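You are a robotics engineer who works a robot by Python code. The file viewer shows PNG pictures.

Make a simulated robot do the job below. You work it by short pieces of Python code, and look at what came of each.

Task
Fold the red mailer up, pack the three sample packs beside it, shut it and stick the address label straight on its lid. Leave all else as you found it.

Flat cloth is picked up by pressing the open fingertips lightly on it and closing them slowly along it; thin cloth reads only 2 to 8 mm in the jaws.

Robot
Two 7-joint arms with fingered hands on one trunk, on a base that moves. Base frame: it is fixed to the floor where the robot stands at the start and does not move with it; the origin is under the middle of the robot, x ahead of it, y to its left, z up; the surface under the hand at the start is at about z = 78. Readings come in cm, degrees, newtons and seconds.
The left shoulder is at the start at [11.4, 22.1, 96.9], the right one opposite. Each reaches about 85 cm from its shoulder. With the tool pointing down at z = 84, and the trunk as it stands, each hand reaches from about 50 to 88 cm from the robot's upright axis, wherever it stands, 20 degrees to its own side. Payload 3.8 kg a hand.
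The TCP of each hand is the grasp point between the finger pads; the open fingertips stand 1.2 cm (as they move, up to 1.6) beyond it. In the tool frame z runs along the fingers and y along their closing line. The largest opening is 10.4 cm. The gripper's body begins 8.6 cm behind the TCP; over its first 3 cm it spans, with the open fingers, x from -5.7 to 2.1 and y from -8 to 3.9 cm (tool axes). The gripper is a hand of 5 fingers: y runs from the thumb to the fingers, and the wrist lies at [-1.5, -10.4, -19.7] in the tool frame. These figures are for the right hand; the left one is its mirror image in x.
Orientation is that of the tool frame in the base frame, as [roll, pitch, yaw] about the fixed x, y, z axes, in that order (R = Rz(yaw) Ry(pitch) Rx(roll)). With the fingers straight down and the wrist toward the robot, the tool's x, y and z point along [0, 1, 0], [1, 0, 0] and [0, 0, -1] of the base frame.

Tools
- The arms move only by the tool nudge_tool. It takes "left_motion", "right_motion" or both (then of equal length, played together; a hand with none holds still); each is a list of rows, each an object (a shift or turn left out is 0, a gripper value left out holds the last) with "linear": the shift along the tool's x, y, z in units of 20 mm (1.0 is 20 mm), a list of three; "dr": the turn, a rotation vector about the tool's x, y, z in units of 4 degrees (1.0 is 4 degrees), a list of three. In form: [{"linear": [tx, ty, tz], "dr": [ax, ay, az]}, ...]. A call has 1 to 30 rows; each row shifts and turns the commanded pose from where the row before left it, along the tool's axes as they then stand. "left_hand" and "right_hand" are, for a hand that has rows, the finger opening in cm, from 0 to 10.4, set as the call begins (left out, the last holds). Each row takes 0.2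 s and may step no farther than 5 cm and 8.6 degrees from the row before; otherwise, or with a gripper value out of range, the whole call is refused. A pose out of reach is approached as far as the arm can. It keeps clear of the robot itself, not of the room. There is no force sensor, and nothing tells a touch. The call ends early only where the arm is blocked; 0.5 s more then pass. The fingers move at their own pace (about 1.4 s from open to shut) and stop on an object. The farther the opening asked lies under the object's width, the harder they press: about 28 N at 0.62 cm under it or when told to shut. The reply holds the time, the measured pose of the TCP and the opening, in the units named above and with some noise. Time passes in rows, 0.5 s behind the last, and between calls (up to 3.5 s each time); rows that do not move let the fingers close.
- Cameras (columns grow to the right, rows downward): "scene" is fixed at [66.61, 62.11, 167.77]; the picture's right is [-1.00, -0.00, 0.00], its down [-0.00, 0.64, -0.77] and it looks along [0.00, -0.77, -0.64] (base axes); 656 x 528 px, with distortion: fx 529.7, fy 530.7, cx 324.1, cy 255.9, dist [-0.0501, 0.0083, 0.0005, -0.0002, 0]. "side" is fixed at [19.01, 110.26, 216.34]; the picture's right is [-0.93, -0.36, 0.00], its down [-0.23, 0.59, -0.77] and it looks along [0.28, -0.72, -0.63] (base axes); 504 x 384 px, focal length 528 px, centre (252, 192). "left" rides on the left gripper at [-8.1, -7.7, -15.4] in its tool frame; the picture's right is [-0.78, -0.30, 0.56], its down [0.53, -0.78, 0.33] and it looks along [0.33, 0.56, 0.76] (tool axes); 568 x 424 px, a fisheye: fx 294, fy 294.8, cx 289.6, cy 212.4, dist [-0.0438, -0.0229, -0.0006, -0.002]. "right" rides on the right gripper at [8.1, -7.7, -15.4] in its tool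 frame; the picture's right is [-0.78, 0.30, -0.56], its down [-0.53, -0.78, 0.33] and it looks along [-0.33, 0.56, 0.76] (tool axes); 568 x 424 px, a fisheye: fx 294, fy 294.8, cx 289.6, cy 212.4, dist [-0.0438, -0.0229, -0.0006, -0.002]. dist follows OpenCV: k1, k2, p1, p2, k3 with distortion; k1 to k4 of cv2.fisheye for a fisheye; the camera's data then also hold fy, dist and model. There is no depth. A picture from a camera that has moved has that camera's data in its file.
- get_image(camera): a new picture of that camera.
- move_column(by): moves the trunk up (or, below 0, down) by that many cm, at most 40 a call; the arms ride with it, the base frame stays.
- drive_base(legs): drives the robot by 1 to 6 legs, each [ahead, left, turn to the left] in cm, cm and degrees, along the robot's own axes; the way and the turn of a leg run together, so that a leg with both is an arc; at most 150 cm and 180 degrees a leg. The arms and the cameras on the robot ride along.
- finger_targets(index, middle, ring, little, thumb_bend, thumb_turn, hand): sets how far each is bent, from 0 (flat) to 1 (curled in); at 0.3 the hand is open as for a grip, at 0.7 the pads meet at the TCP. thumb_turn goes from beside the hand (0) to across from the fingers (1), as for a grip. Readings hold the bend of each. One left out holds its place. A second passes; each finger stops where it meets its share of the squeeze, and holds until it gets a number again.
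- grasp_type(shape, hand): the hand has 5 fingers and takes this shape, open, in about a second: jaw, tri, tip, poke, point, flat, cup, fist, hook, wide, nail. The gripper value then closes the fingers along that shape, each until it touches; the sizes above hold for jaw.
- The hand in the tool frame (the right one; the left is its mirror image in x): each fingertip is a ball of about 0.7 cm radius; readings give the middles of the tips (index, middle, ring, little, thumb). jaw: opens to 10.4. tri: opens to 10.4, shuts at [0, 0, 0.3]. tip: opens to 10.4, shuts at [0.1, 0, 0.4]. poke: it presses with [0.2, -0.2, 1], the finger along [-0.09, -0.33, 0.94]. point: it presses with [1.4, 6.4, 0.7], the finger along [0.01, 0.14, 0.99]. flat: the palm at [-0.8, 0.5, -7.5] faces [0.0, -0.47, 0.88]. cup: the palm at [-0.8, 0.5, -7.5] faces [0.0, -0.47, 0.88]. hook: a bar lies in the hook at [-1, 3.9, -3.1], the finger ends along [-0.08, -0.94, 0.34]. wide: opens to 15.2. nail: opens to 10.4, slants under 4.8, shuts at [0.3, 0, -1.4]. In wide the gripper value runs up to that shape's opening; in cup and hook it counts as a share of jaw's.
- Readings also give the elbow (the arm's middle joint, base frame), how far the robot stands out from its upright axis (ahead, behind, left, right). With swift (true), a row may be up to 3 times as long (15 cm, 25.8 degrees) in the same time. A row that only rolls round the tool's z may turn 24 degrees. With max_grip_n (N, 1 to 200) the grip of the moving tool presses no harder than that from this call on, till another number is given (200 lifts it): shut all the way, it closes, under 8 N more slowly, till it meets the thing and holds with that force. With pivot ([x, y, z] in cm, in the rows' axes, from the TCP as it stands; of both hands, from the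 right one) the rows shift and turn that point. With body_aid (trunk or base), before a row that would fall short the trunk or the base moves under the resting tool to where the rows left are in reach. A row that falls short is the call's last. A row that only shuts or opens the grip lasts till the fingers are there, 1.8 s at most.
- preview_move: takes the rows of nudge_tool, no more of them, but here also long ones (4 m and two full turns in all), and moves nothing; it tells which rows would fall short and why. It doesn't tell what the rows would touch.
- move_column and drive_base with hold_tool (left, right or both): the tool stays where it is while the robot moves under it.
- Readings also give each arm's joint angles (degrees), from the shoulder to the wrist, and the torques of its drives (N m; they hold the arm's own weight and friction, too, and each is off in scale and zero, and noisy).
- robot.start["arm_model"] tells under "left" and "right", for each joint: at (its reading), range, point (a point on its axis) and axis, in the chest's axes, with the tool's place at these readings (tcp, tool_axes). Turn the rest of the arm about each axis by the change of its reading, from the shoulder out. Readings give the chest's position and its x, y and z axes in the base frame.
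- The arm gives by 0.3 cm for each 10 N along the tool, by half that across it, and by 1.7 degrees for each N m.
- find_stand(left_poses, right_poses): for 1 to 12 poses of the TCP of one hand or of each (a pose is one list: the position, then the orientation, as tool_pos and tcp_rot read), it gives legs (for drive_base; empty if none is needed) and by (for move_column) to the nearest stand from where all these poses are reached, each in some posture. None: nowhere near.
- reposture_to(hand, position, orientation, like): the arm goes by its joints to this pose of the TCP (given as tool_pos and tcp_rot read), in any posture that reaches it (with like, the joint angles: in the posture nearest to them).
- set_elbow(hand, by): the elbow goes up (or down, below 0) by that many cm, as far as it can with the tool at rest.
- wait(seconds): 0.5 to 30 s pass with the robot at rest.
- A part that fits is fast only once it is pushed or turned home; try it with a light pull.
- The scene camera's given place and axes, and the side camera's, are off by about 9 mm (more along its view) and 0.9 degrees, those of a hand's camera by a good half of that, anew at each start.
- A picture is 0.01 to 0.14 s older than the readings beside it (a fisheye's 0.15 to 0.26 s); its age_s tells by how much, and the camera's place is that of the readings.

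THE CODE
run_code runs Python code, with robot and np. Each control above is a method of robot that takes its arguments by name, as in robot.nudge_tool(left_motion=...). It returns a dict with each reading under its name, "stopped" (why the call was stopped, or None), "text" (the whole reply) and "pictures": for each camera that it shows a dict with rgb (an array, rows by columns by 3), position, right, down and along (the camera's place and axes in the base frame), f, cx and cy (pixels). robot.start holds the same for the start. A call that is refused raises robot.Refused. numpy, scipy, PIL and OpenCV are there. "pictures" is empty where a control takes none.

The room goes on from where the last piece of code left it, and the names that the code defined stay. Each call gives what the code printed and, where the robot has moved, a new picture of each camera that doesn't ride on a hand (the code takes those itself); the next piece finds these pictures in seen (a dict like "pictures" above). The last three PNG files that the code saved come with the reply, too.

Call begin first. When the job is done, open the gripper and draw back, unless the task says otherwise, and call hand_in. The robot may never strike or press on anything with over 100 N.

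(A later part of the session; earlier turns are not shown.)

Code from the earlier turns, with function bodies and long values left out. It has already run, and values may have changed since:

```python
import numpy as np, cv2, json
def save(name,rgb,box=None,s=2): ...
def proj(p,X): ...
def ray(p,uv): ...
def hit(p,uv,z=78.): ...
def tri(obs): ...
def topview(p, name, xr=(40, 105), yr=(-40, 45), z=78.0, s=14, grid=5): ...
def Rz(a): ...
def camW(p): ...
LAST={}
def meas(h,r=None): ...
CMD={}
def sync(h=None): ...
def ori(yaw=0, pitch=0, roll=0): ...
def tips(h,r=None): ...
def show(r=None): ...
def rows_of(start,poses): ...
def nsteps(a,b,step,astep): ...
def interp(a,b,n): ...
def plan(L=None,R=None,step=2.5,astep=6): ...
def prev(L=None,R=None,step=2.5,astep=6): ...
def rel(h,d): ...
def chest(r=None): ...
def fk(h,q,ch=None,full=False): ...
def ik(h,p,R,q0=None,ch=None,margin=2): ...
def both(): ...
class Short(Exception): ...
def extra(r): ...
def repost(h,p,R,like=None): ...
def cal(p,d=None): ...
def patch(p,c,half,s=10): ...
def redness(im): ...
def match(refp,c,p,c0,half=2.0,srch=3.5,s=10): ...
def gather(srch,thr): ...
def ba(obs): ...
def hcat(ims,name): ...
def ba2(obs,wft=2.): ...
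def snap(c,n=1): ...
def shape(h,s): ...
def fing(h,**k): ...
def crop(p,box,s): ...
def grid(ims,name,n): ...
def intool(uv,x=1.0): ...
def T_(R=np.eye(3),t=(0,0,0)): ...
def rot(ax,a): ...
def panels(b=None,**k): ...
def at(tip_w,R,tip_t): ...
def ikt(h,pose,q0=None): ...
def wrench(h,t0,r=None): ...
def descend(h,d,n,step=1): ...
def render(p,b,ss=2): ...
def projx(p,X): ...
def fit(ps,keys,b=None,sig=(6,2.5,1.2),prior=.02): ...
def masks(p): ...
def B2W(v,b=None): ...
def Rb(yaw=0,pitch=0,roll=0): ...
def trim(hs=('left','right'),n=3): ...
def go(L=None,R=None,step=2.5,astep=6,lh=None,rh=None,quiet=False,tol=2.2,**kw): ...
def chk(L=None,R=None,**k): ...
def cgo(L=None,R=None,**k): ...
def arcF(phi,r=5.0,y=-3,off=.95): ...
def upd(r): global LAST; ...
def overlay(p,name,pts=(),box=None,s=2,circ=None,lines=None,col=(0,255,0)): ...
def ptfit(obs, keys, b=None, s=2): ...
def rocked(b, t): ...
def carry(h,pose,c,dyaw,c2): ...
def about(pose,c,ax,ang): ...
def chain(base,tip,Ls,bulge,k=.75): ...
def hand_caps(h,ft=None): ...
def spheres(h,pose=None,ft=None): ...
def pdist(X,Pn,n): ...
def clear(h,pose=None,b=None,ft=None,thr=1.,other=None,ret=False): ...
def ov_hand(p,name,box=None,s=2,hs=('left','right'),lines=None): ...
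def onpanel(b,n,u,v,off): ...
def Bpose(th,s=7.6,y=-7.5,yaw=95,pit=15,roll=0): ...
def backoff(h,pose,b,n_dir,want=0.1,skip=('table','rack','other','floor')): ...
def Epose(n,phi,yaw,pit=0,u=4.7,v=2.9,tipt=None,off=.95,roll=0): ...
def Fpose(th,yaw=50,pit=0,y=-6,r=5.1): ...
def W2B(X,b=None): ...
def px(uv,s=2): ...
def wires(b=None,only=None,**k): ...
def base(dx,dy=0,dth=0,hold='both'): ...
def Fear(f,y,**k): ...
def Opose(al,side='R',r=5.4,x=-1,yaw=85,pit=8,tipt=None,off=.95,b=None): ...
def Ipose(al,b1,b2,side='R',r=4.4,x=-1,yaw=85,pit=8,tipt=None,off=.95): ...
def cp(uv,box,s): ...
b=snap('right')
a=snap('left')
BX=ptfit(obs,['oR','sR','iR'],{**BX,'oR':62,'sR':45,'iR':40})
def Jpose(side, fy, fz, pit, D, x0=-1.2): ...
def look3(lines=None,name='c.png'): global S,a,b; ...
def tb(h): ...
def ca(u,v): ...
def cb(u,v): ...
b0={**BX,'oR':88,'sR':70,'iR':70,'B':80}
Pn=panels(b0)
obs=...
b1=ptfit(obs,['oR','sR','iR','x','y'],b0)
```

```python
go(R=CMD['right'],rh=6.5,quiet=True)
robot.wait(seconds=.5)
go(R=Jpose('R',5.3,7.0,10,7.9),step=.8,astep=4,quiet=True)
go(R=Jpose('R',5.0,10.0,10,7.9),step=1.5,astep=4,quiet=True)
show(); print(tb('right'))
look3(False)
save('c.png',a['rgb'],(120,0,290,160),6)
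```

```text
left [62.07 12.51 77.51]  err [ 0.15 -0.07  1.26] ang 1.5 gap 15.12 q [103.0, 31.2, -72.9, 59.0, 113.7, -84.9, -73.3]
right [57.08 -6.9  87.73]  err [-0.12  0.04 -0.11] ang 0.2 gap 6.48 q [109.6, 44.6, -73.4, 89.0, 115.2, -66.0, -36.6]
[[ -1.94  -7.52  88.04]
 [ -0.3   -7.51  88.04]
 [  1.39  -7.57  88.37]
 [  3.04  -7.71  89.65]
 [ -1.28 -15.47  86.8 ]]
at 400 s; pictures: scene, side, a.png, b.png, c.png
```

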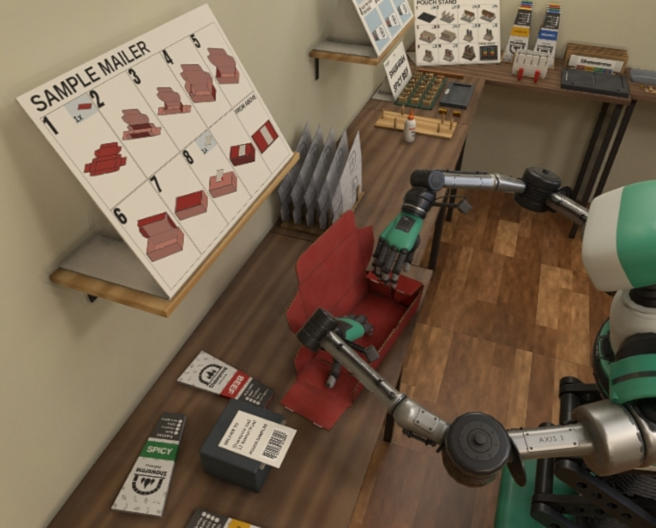

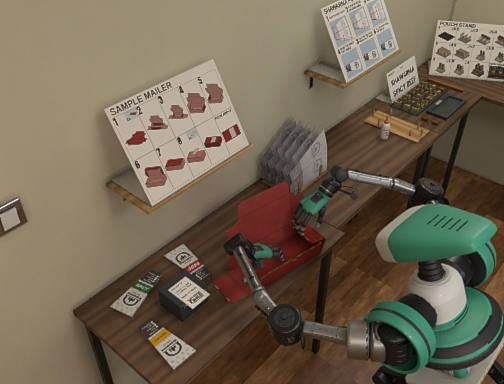

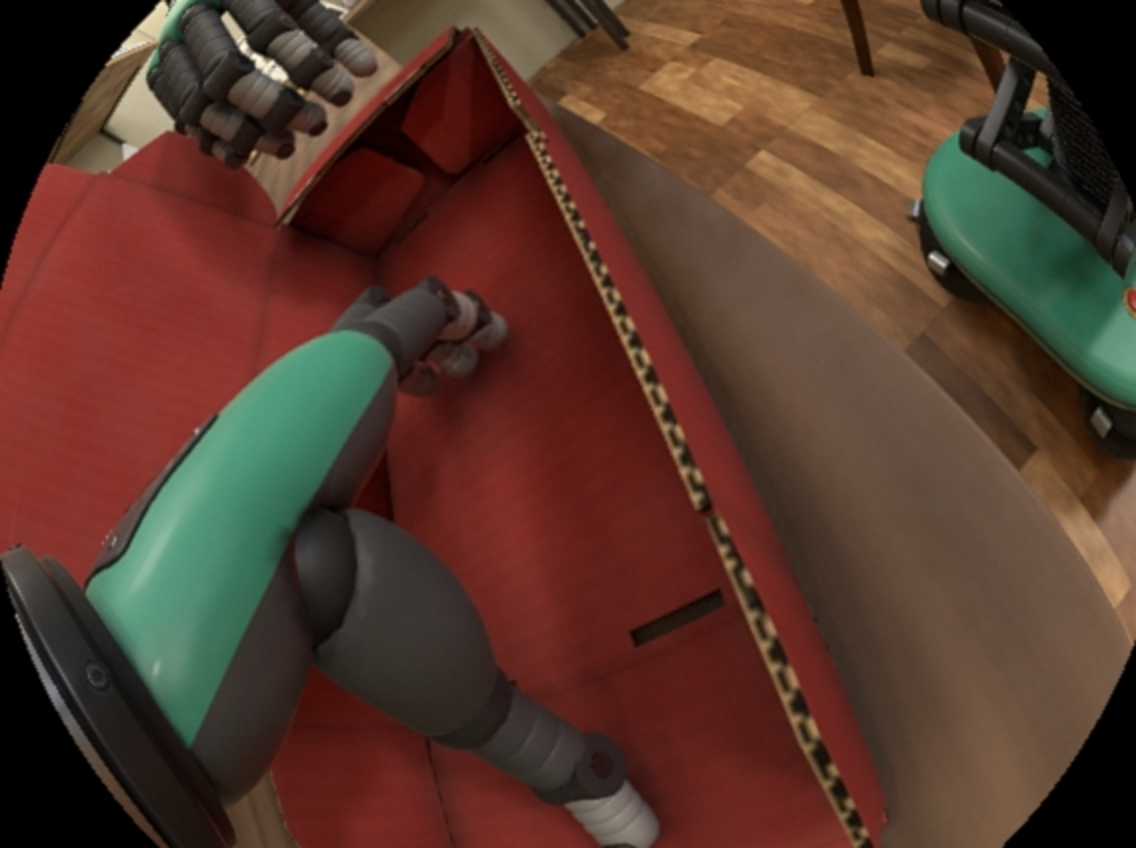

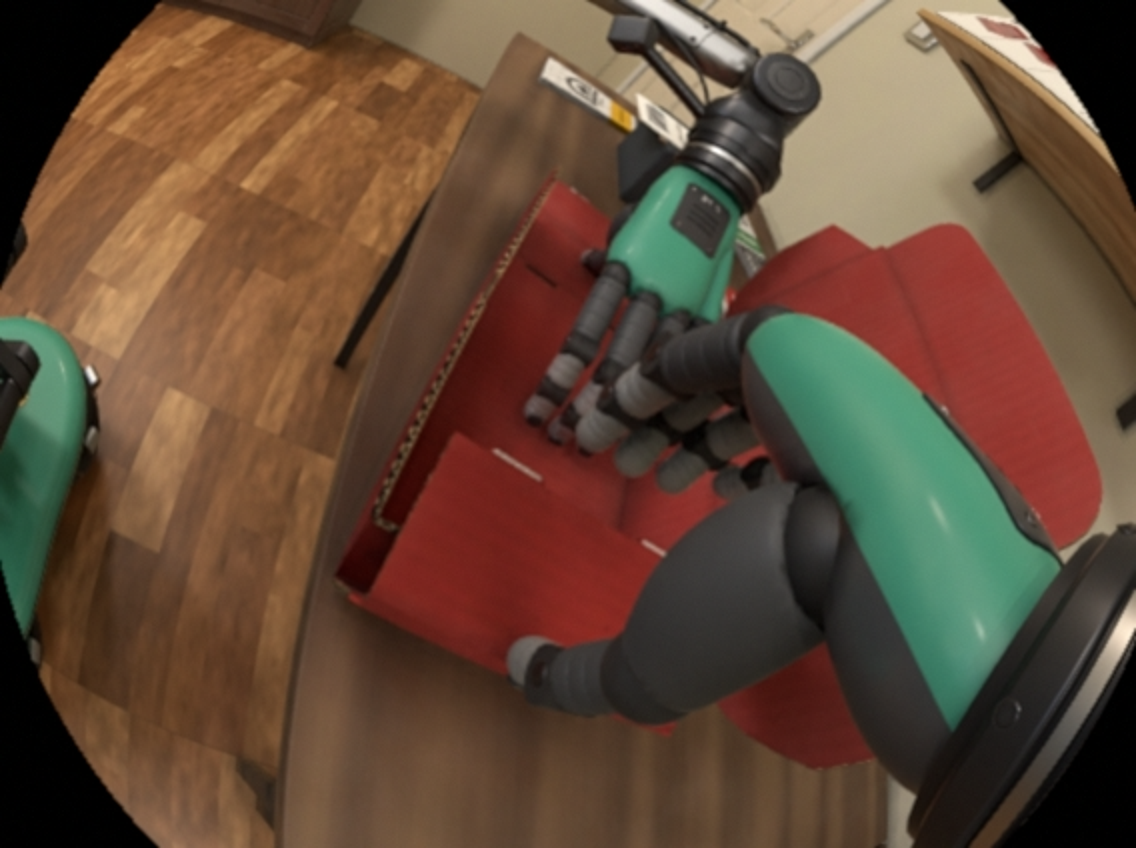

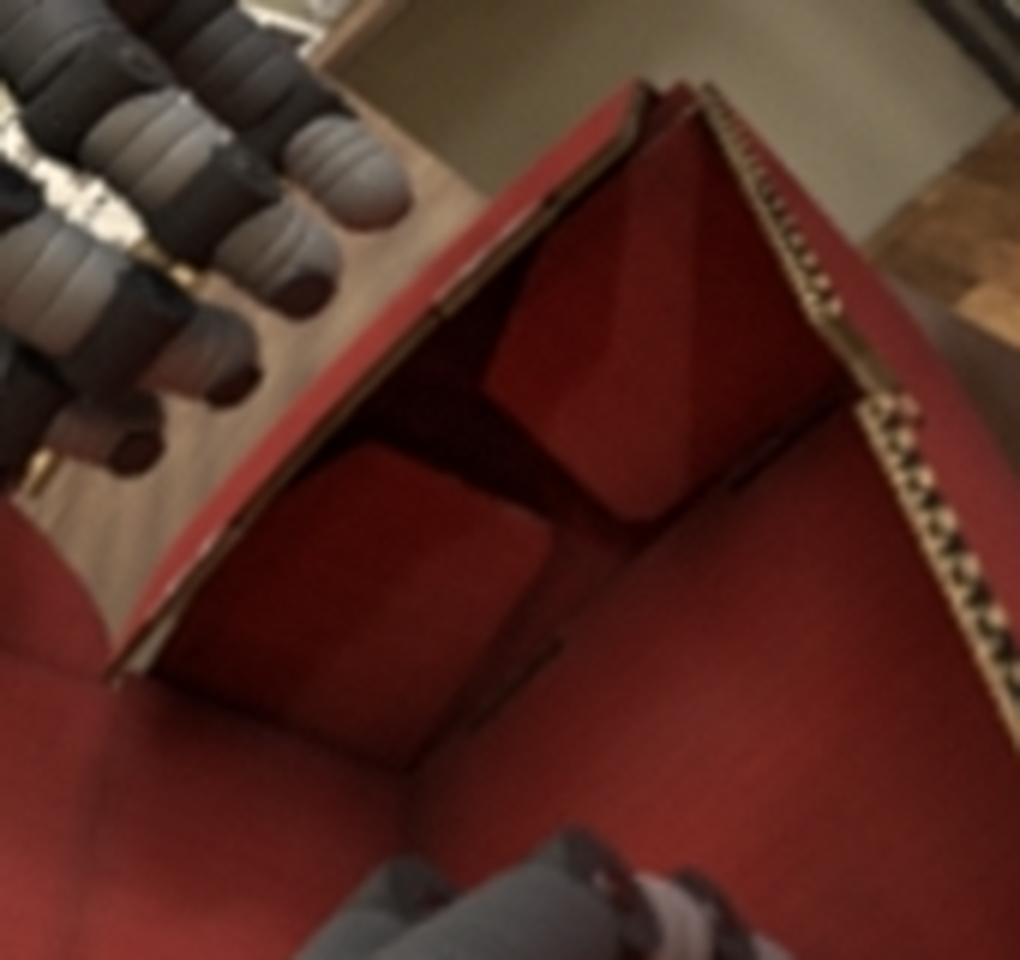

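```python
b0={**BX,'oR':70,'sR':55,'iR':50,'B':80}
obs=[(a,ca(483,387),'eFR',('v',2)),(a,ca(637,532),'eFR',('v',1)),(a,ca(375,440),'eBR',('v',2)),(a,ca(560,522),'eBR',('v',1)),(a,ca(410,765),'eBR',('v',0)),(a,ca(160,672),'eBR',3),
(a,ca(112,672),'iR',('v',2)),(a,ca(640,135),'iR',('v',1)),(a,ca(643,80),'iR',('v',0)),(a,ca(705,88),'F',('v',3)),
(b,(457,433),'iR',('v',1)),(b,(368,597),'iR',('v',0)),(b,(336,577),'floor',('v',0)),(b,(377,517),'F',('v',3))]
Pn=panels(b0); print(np.array([W2B(p) for p in Pn['F']]).round(2))
b1=ptfit(obs,['oR','sR','iR','x','y','eFR','eBR','B','F'],b0)
overlay(a,'a.png',[],(120,0,290,160),6,lines=wires(b1,['oR','sR','iR','eFR','eBR','F','B']))
overlay(b,'b.png',[],(150,190,390,400),5,lines=wires(b1,['oR','sR','iR','eFR','eBR','F','B','floor']))
```

```text
[[ -6.5   12.5   78.13]
 [ -6.5   12.5   84.33]
 [ -6.5  -12.5   84.33]
 [ -6.5  -12.5   78.13]
 [ -6.5   12.5   78.13]]
{'oR': 61.65, 'sR': 38.95, 'iR': 71.32, 'x': 60.89, 'y': 4.57, 'eFR': 90.82, 'eBR': 74.69, 'B': 80.39, 'F': 85.08} [  0.4  -0.6   0.8   0.3  -0.5  -1.5   0.4   1.1  -2.2   5.6  -1.1  -1.8   2.4  -2.    0.3   1.5  -1.1  38.2  42.4  -0.8   1.8   0.5  -0.4   2.9  -4.8 -17.1
  24.2]
at 400 s; pictures: a.png, b.png
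```

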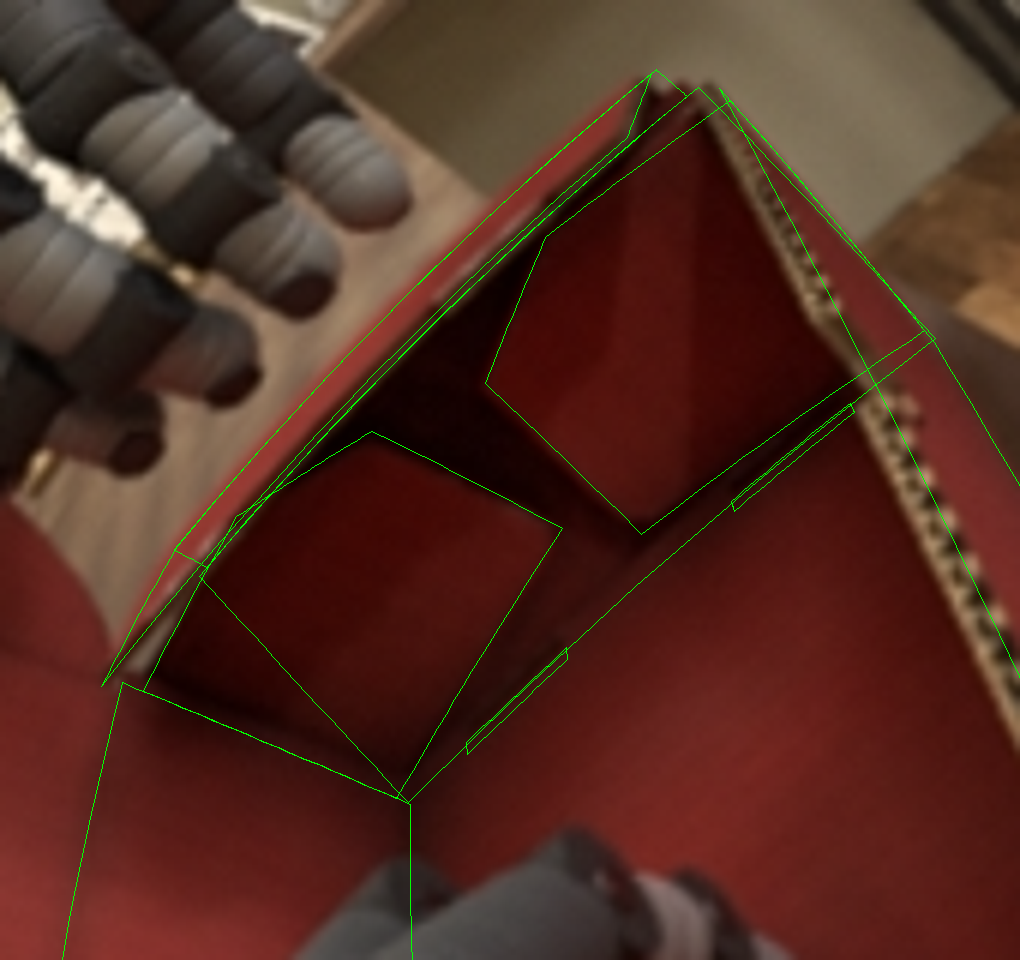

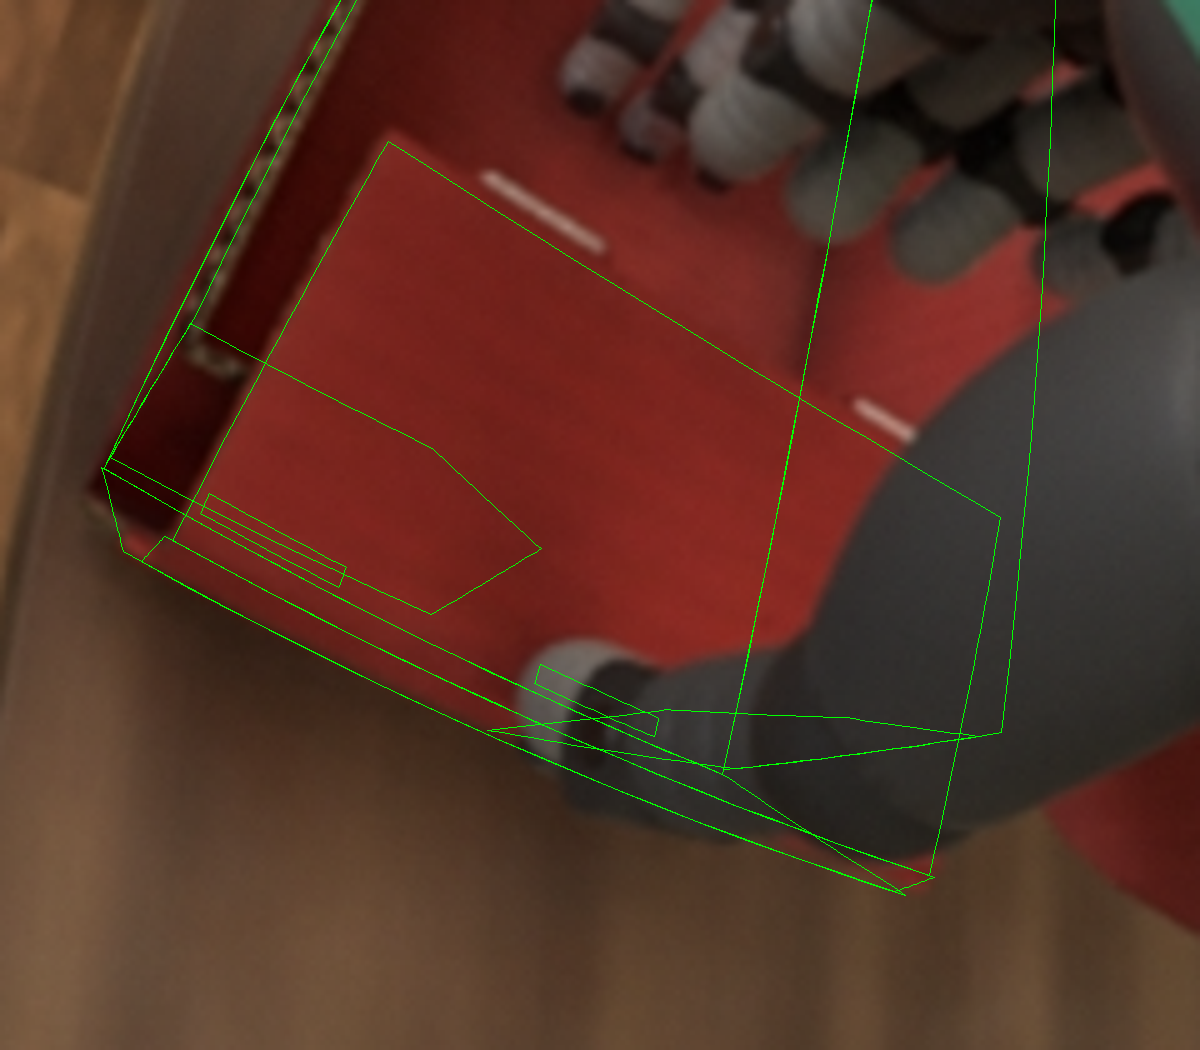

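```python
obs=[(a,ca(483,387),'eFR',('v',2)),(a,ca(637,532),'eFR',('v',1)),(a,ca(375,440),'eBR',('v',2)),(a,ca(560,522),'eBR',('v',1)),(a,ca(410,765),'eBR',('v',0)),(a,ca(160,672),'eBR',3),
(a,ca(112,672),'iR',('v',2)),(a,ca(640,135),'iR',('v',1)),(a,ca(643,80),'iR',('v',0)),(a,ca(705,88),'F',('v',2)),(a,(862,846),'F',1),(a,(710,515),'F',1),(a,(385,420),'B',3),(a,(255,380),'B',1),
(b,(457,433),'iR',('v',1)),(b,(368,597),'iR',('v',0)),(b,(336,577),'floor',('v',0)),(b,(377,520),'F',('v',2)),(b,(555,175),'F',1)]
b1=ptfit(obs,['oR','sR','iR','x','y','yaw','eFR','eBR','B','F'],b0)
overlay(a,'a.png',[],(120,0,290,160),6,lines=wires(b1,['oR','sR','iR','eFR','eBR','F','B']))
overlay(b,'b.png',[],(150,190,390,400),5,lines=wires(b1,['oR','sR','iR','eFR','eBR','F','B','floor']))
```

```text
{'oR': 63.97, 'sR': 56.84, 'iR': 50.89, 'x': 60.55, 'y': 4.2, 'yaw': -10.65, 'eFR': 90.36, 'eBR': 81.81, 'B': 79.6, 'F': 87.48} [ 0.9 -0.   2.1 -0.5 -0.6 -1.4  0.9  0.9 -1.9  3.7 -1.4 -1.7  2.5 -1.3 -0.8  1.4 -1.2 -0.   0.2  4.9 -6.1 -0.3 -1.1 -2.   0.8  0.4 -0.3 -0.   0.3  0.5  1.2
  1.6]
at 400 s; pictures: a.png, b.png
```

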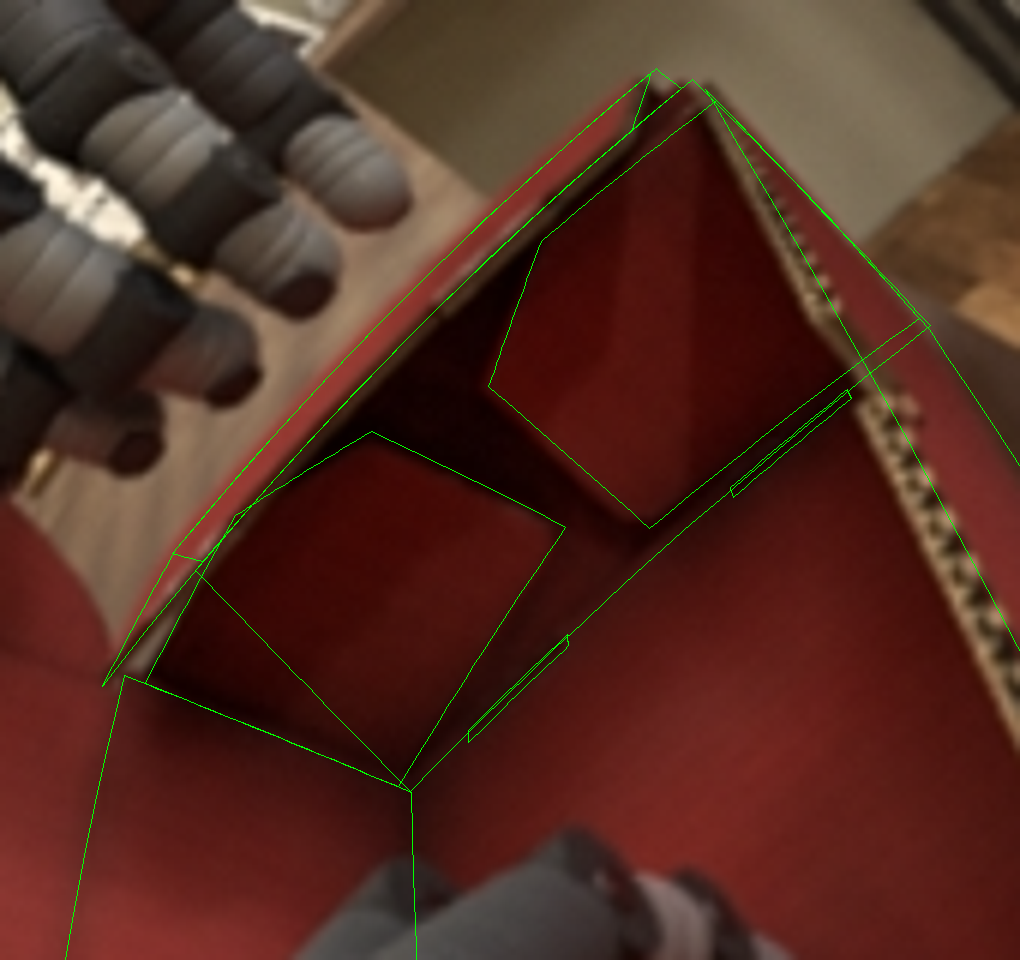

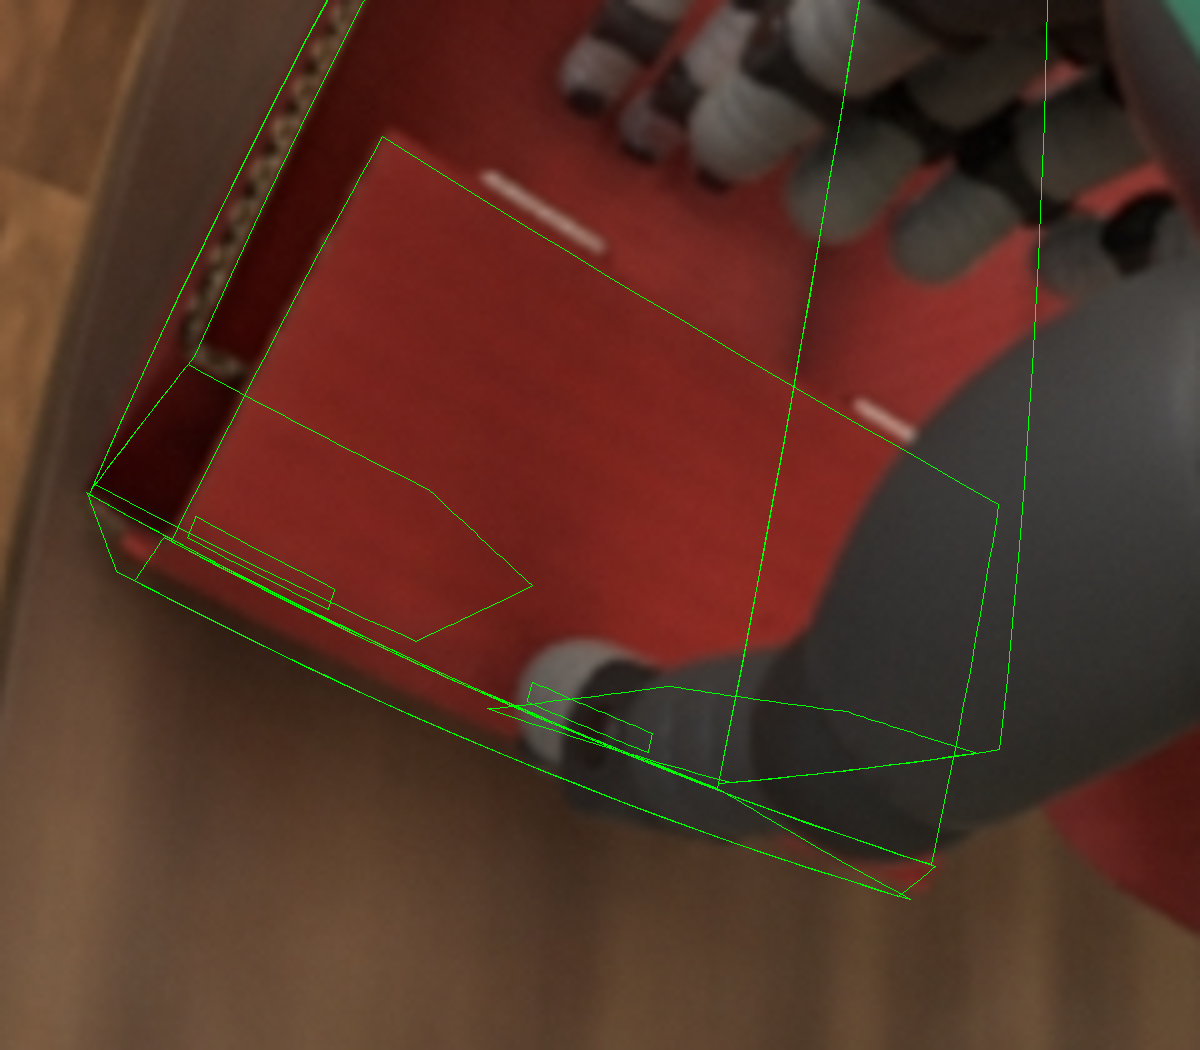

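```python
BX.update(x=60.6,y=4.15,yaw=-11.0,F=88,B=80,oR=65,sR=45,iR=62,eFR=90,eBR=82)
J=lambda fy,fz,p,D=7.9: Jpose('R',fy,fz,p,D,x0=-1.5)
go(R=[J(3.5,13,22),J(-1.5,13,42)],step=2,quiet=True)
go(R=[J(0.3,10.4,44),J(.9,9.3,44),J(3,8.3,35),J(5,7.2,22),J(5.3,5.8,13)],step=.8,astep=4,quiet=True)
go(R=J(5.0,5.0,9,6.6),step=.5,astep=3,quiet=True)
go(R=CMD['right'],rh=5.2,quiet=True)
robot.wait(seconds=.5)
show(); print(tb('right'))
look3(False)
```

```text
left [61.9  12.48 77.47]  err [-0.02 -0.1   1.22] ang 1.6 gap 15.17 q [102.9, 31.2, -72.8, 59.1, 113.7, -84.8, -73.3]
right [56.98 -6.66 82.94]  err [-0.06 -0.37 -0.07] ang 0.5 gap 4.56 q [104.2, 44.2, -73.7, 90.2, 111.3, -63.6, -38.2]
[[ -2.09  -8.4   83.06]
 [ -0.4   -8.82  83.1 ]
 [  1.22  -8.57  83.32]
 [  2.67  -7.8   84.76]
 [ -1.53 -14.73  82.22]]
at 409 s; pictures: scene, side, a.png, b.png, c.png
```

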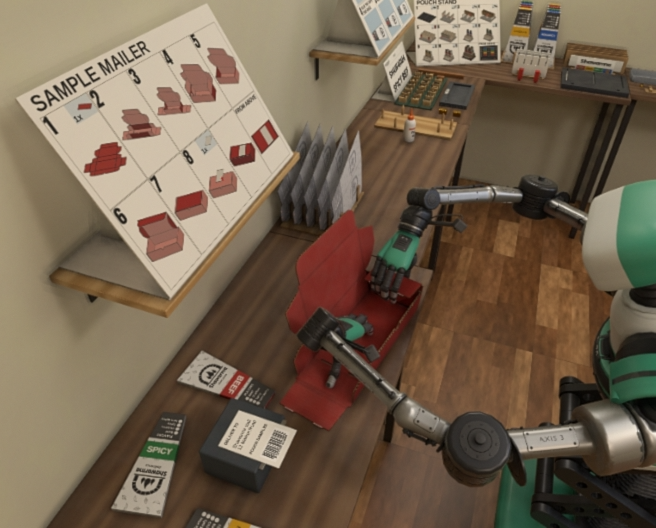

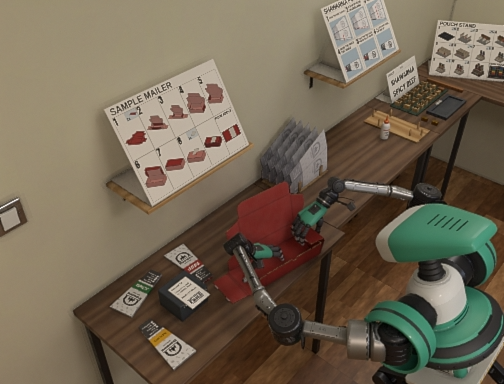

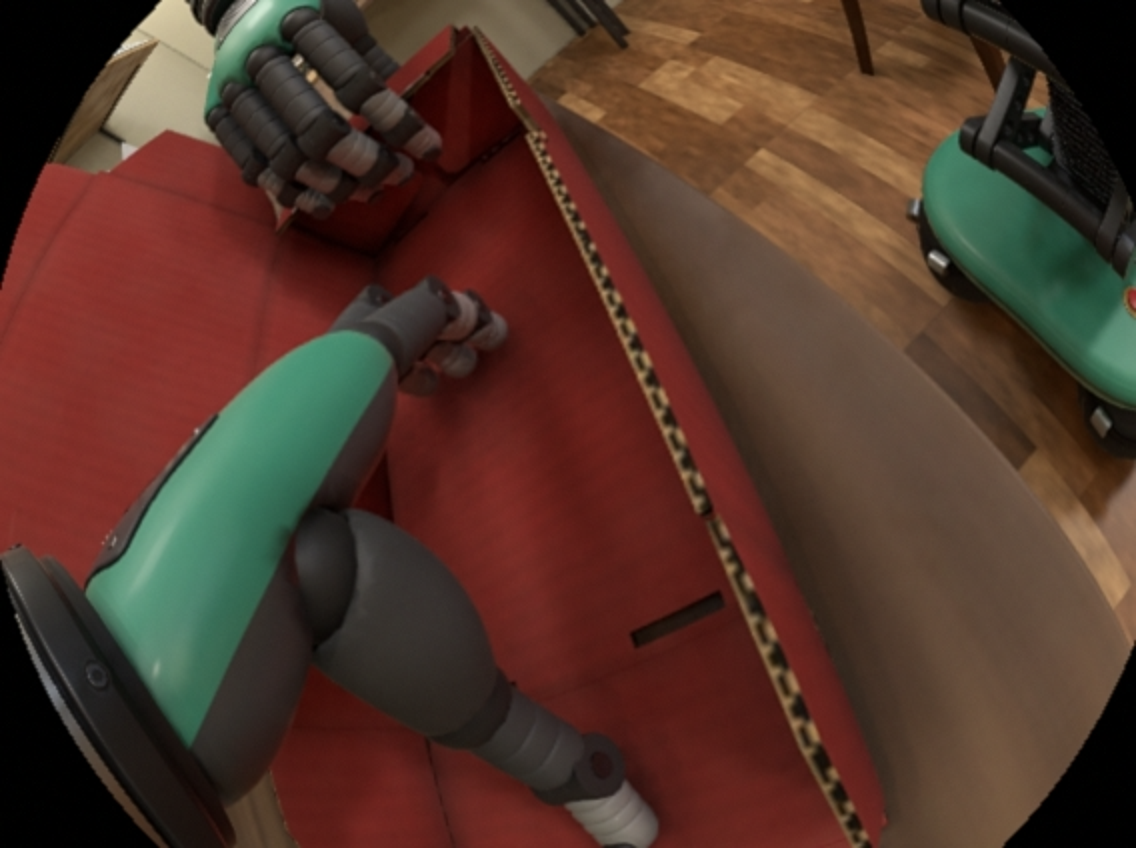

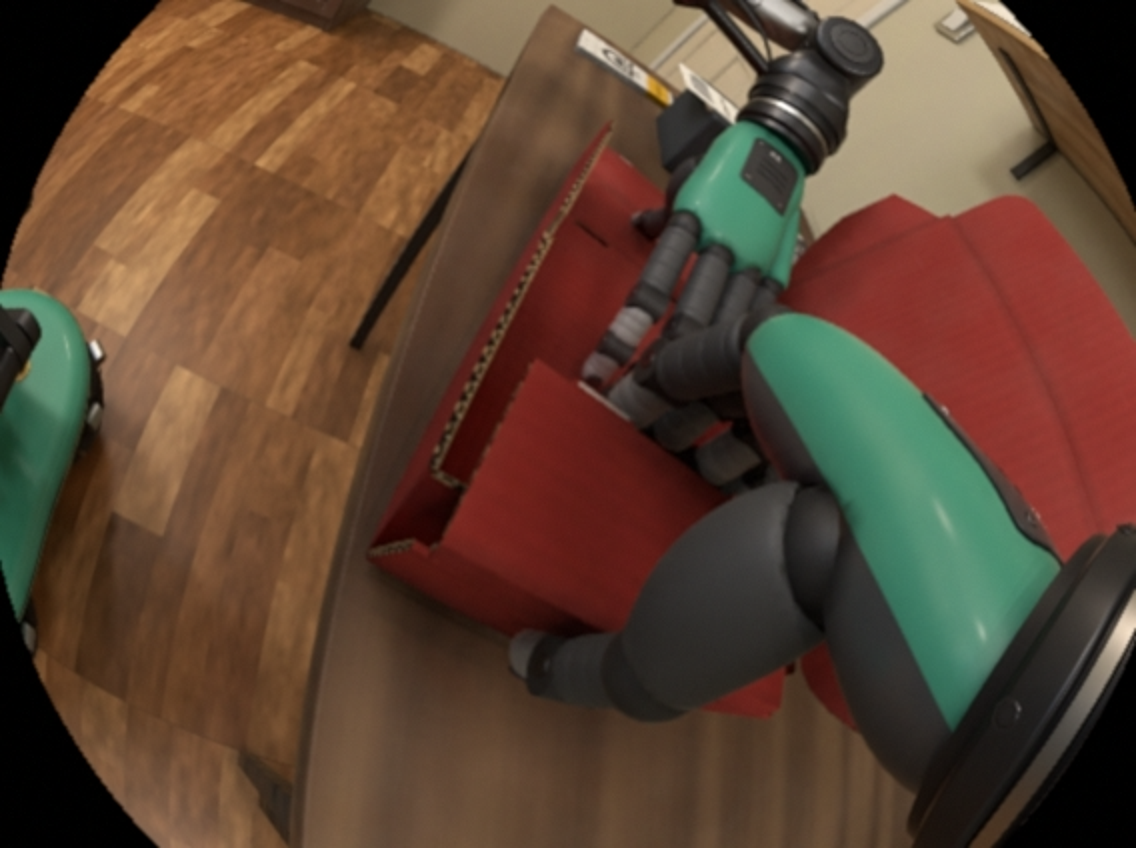

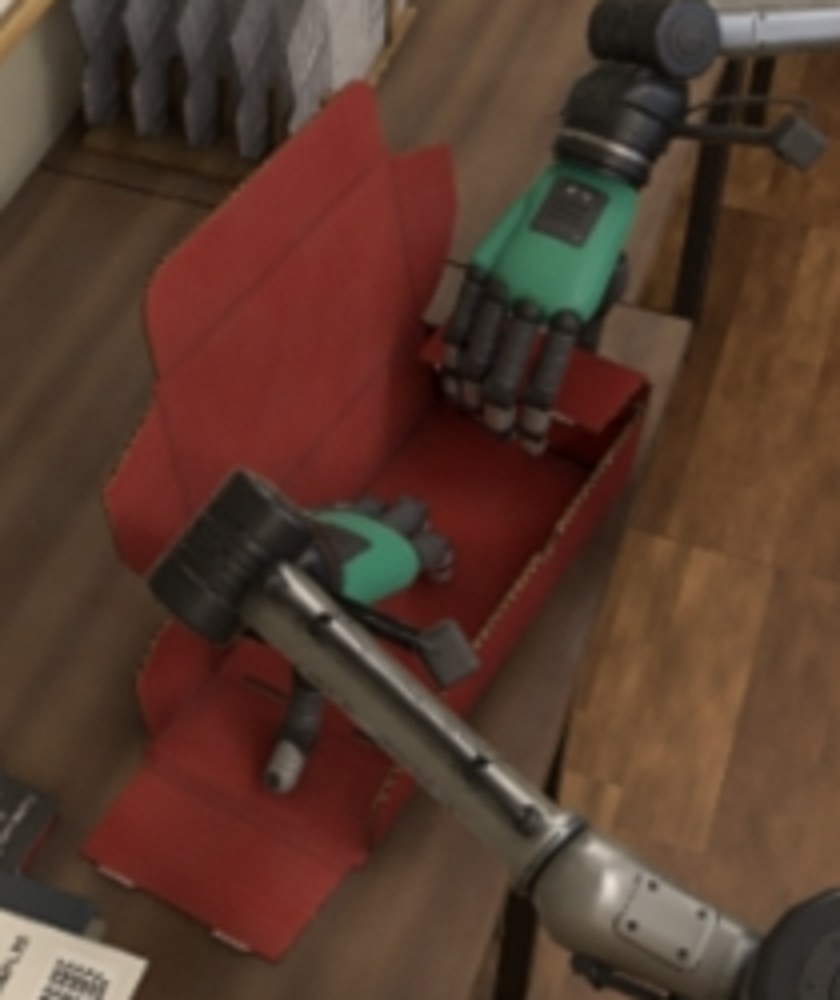

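```python
go(R=CMD['right'],rh=9.3,quiet=True); robot.wait(seconds=.6)
go(R=[J(5.0,12,9,6.6)],step=1.5,quiet=True)
go(R=[J(2,13,25,6.4),J(-1.5,12,45,6.4)],step=2,rh=5.0,quiet=True)
J=lambda fy,fz,p,D=6.4: Jpose('R',fy,fz,p,D,x0=-1.5)
go(R=[J(-.5,9.3,45),J(3.3,9.0,45)],step=.8,astep=4,quiet=True)
show(); print(tb('right'))
look3(False)
```

```text
left [61.9  12.48 77.44]  err [-0.02 -0.1   1.19] ang 1.5 gap 15.2 q [103.0, 31.1, -73.0, 59.1, 113.5, -84.9, -73.2]
right [56.82 -7.31 85.02]  err [-0.05 -0.11 -0.13] ang 0.2 gap 5.07 q [76.1, 51.6, -51.0, 93.4, 139.6, -49.9, -69.4]
[[ -2.12  -9.46  86.99]
 [ -0.46  -9.38  86.99]
 [  1.11  -9.57  87.31]
 [  2.77 -10.34  88.33]
 [ -1.55 -14.06  82.39]]
at 416 s; pictures: scene, side, a.png, b.png, c.png
```

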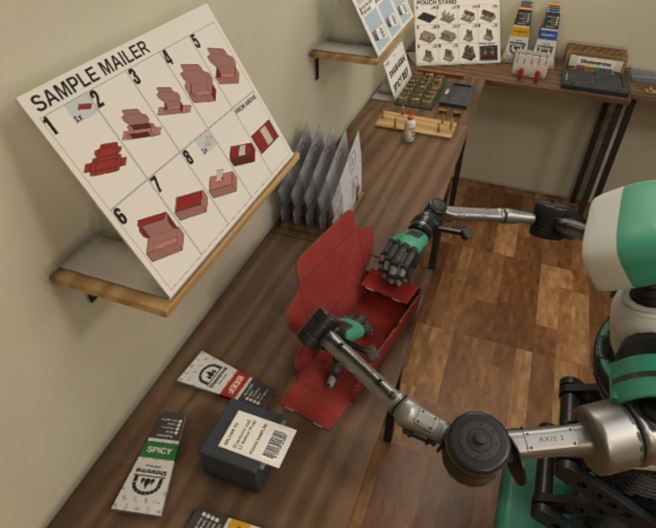

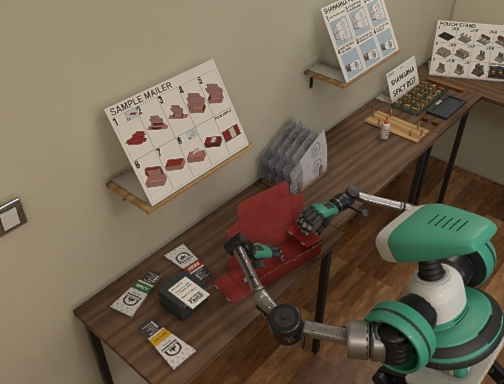

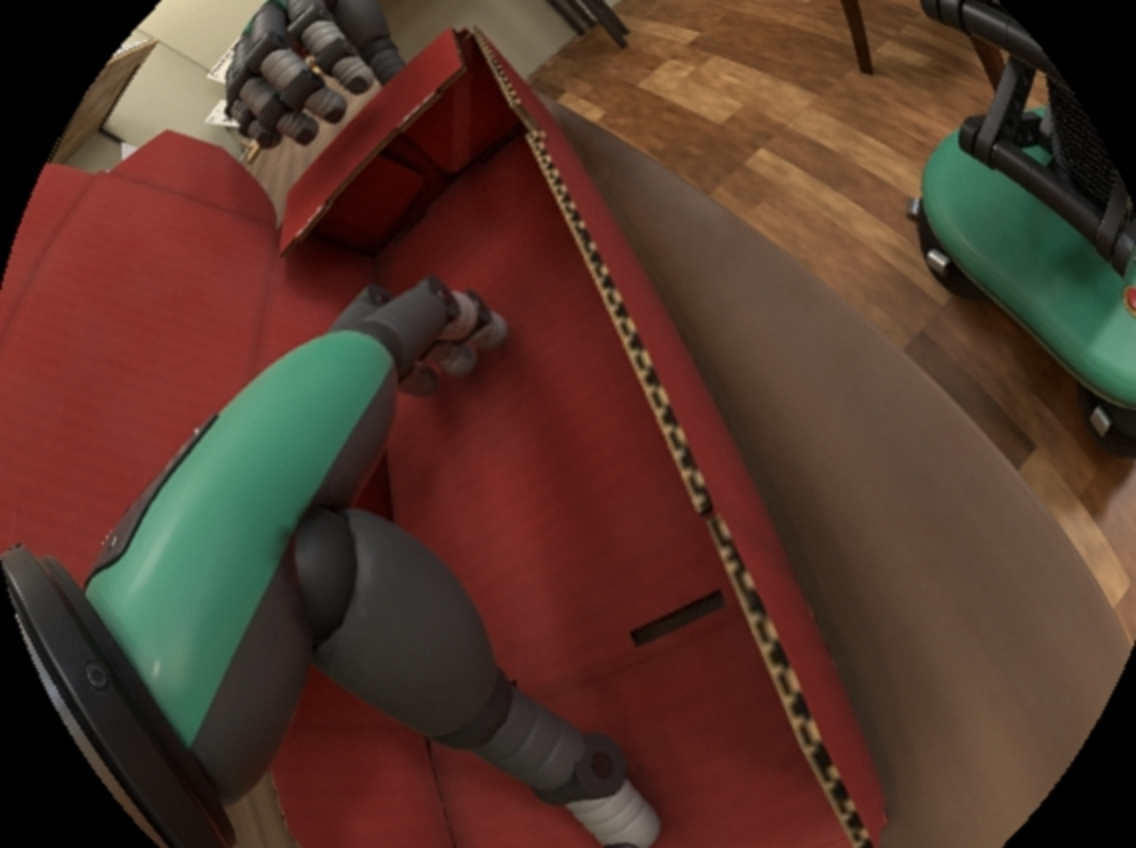

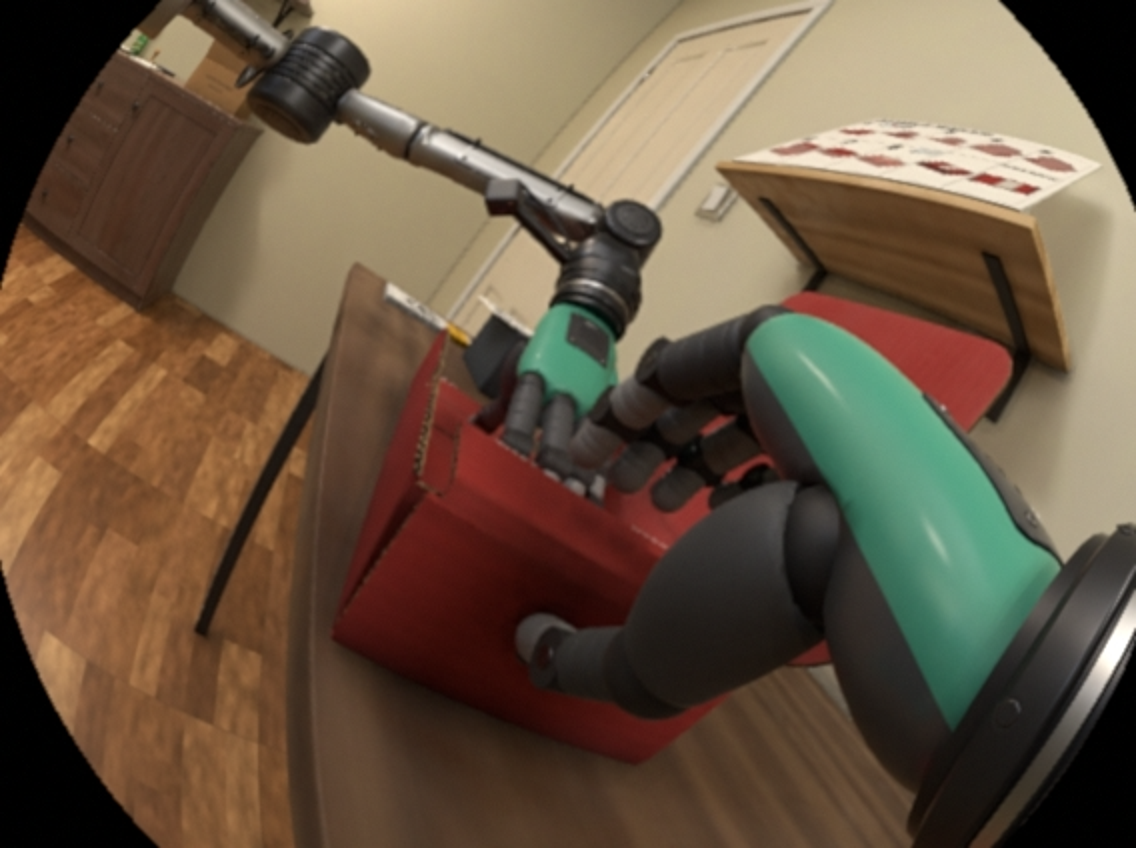

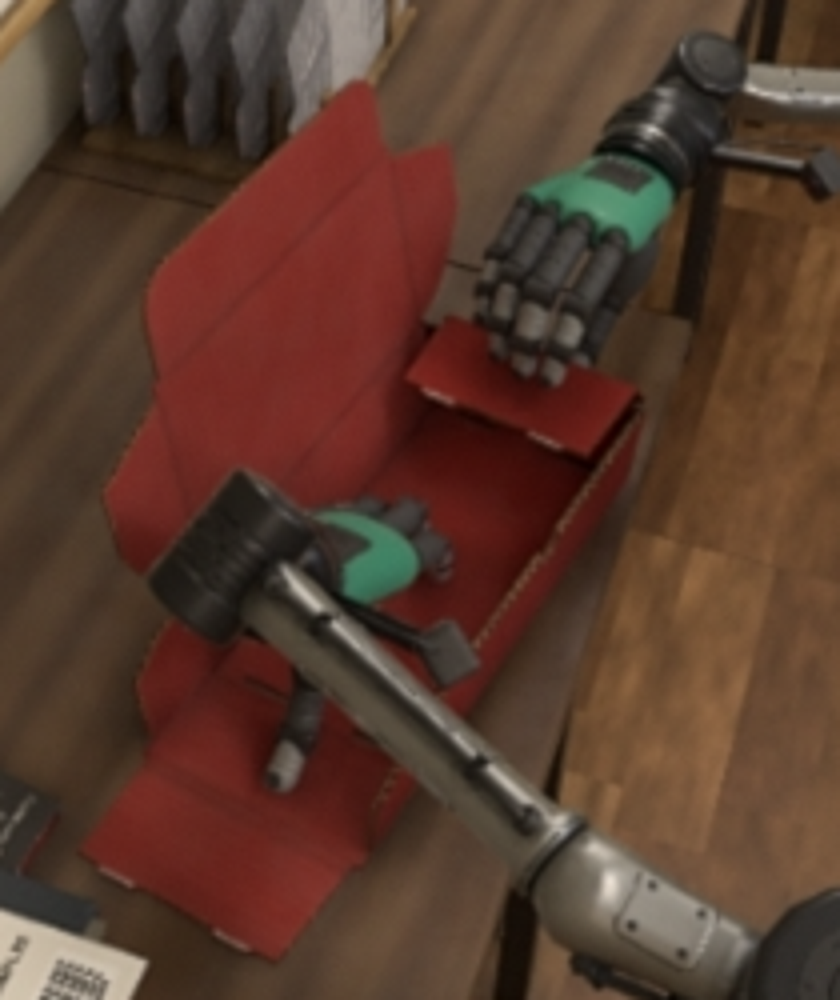

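```python
go(R=[J(4.5,7.4,30),J(5.1,6.0,18),J(5.3,5.0,9)],step=.6,astep=3,quiet=True)
show(); print(tb('right'))
look3(False)
save('c.png',b['rgb'],(170,170,420,360),5)
```

```text
left [61.9  12.48 77.42]  err [-0.02 -0.1   1.17] ang 1.4 gap 15.2 q [103.0, 31.1, -72.9, 59.1, 113.6, -84.8, -73.1]
right [57.08 -6.   82.96]  err [-0.04 -0.11 -0.06] ang 0.2 gap 5.03 q [102.3, 43.3, -71.0, 90.4, 109.4, -64.2, -37.2]
[[ -2.11  -7.45  83.07]
 [ -0.45  -7.39  83.04]
 [  1.12  -7.36  83.41]
 [  2.78  -7.39  84.7 ]
 [ -1.55 -13.88  82.07]]
at 419 s; pictures: scene, side, a.png, b.png, c.png
```

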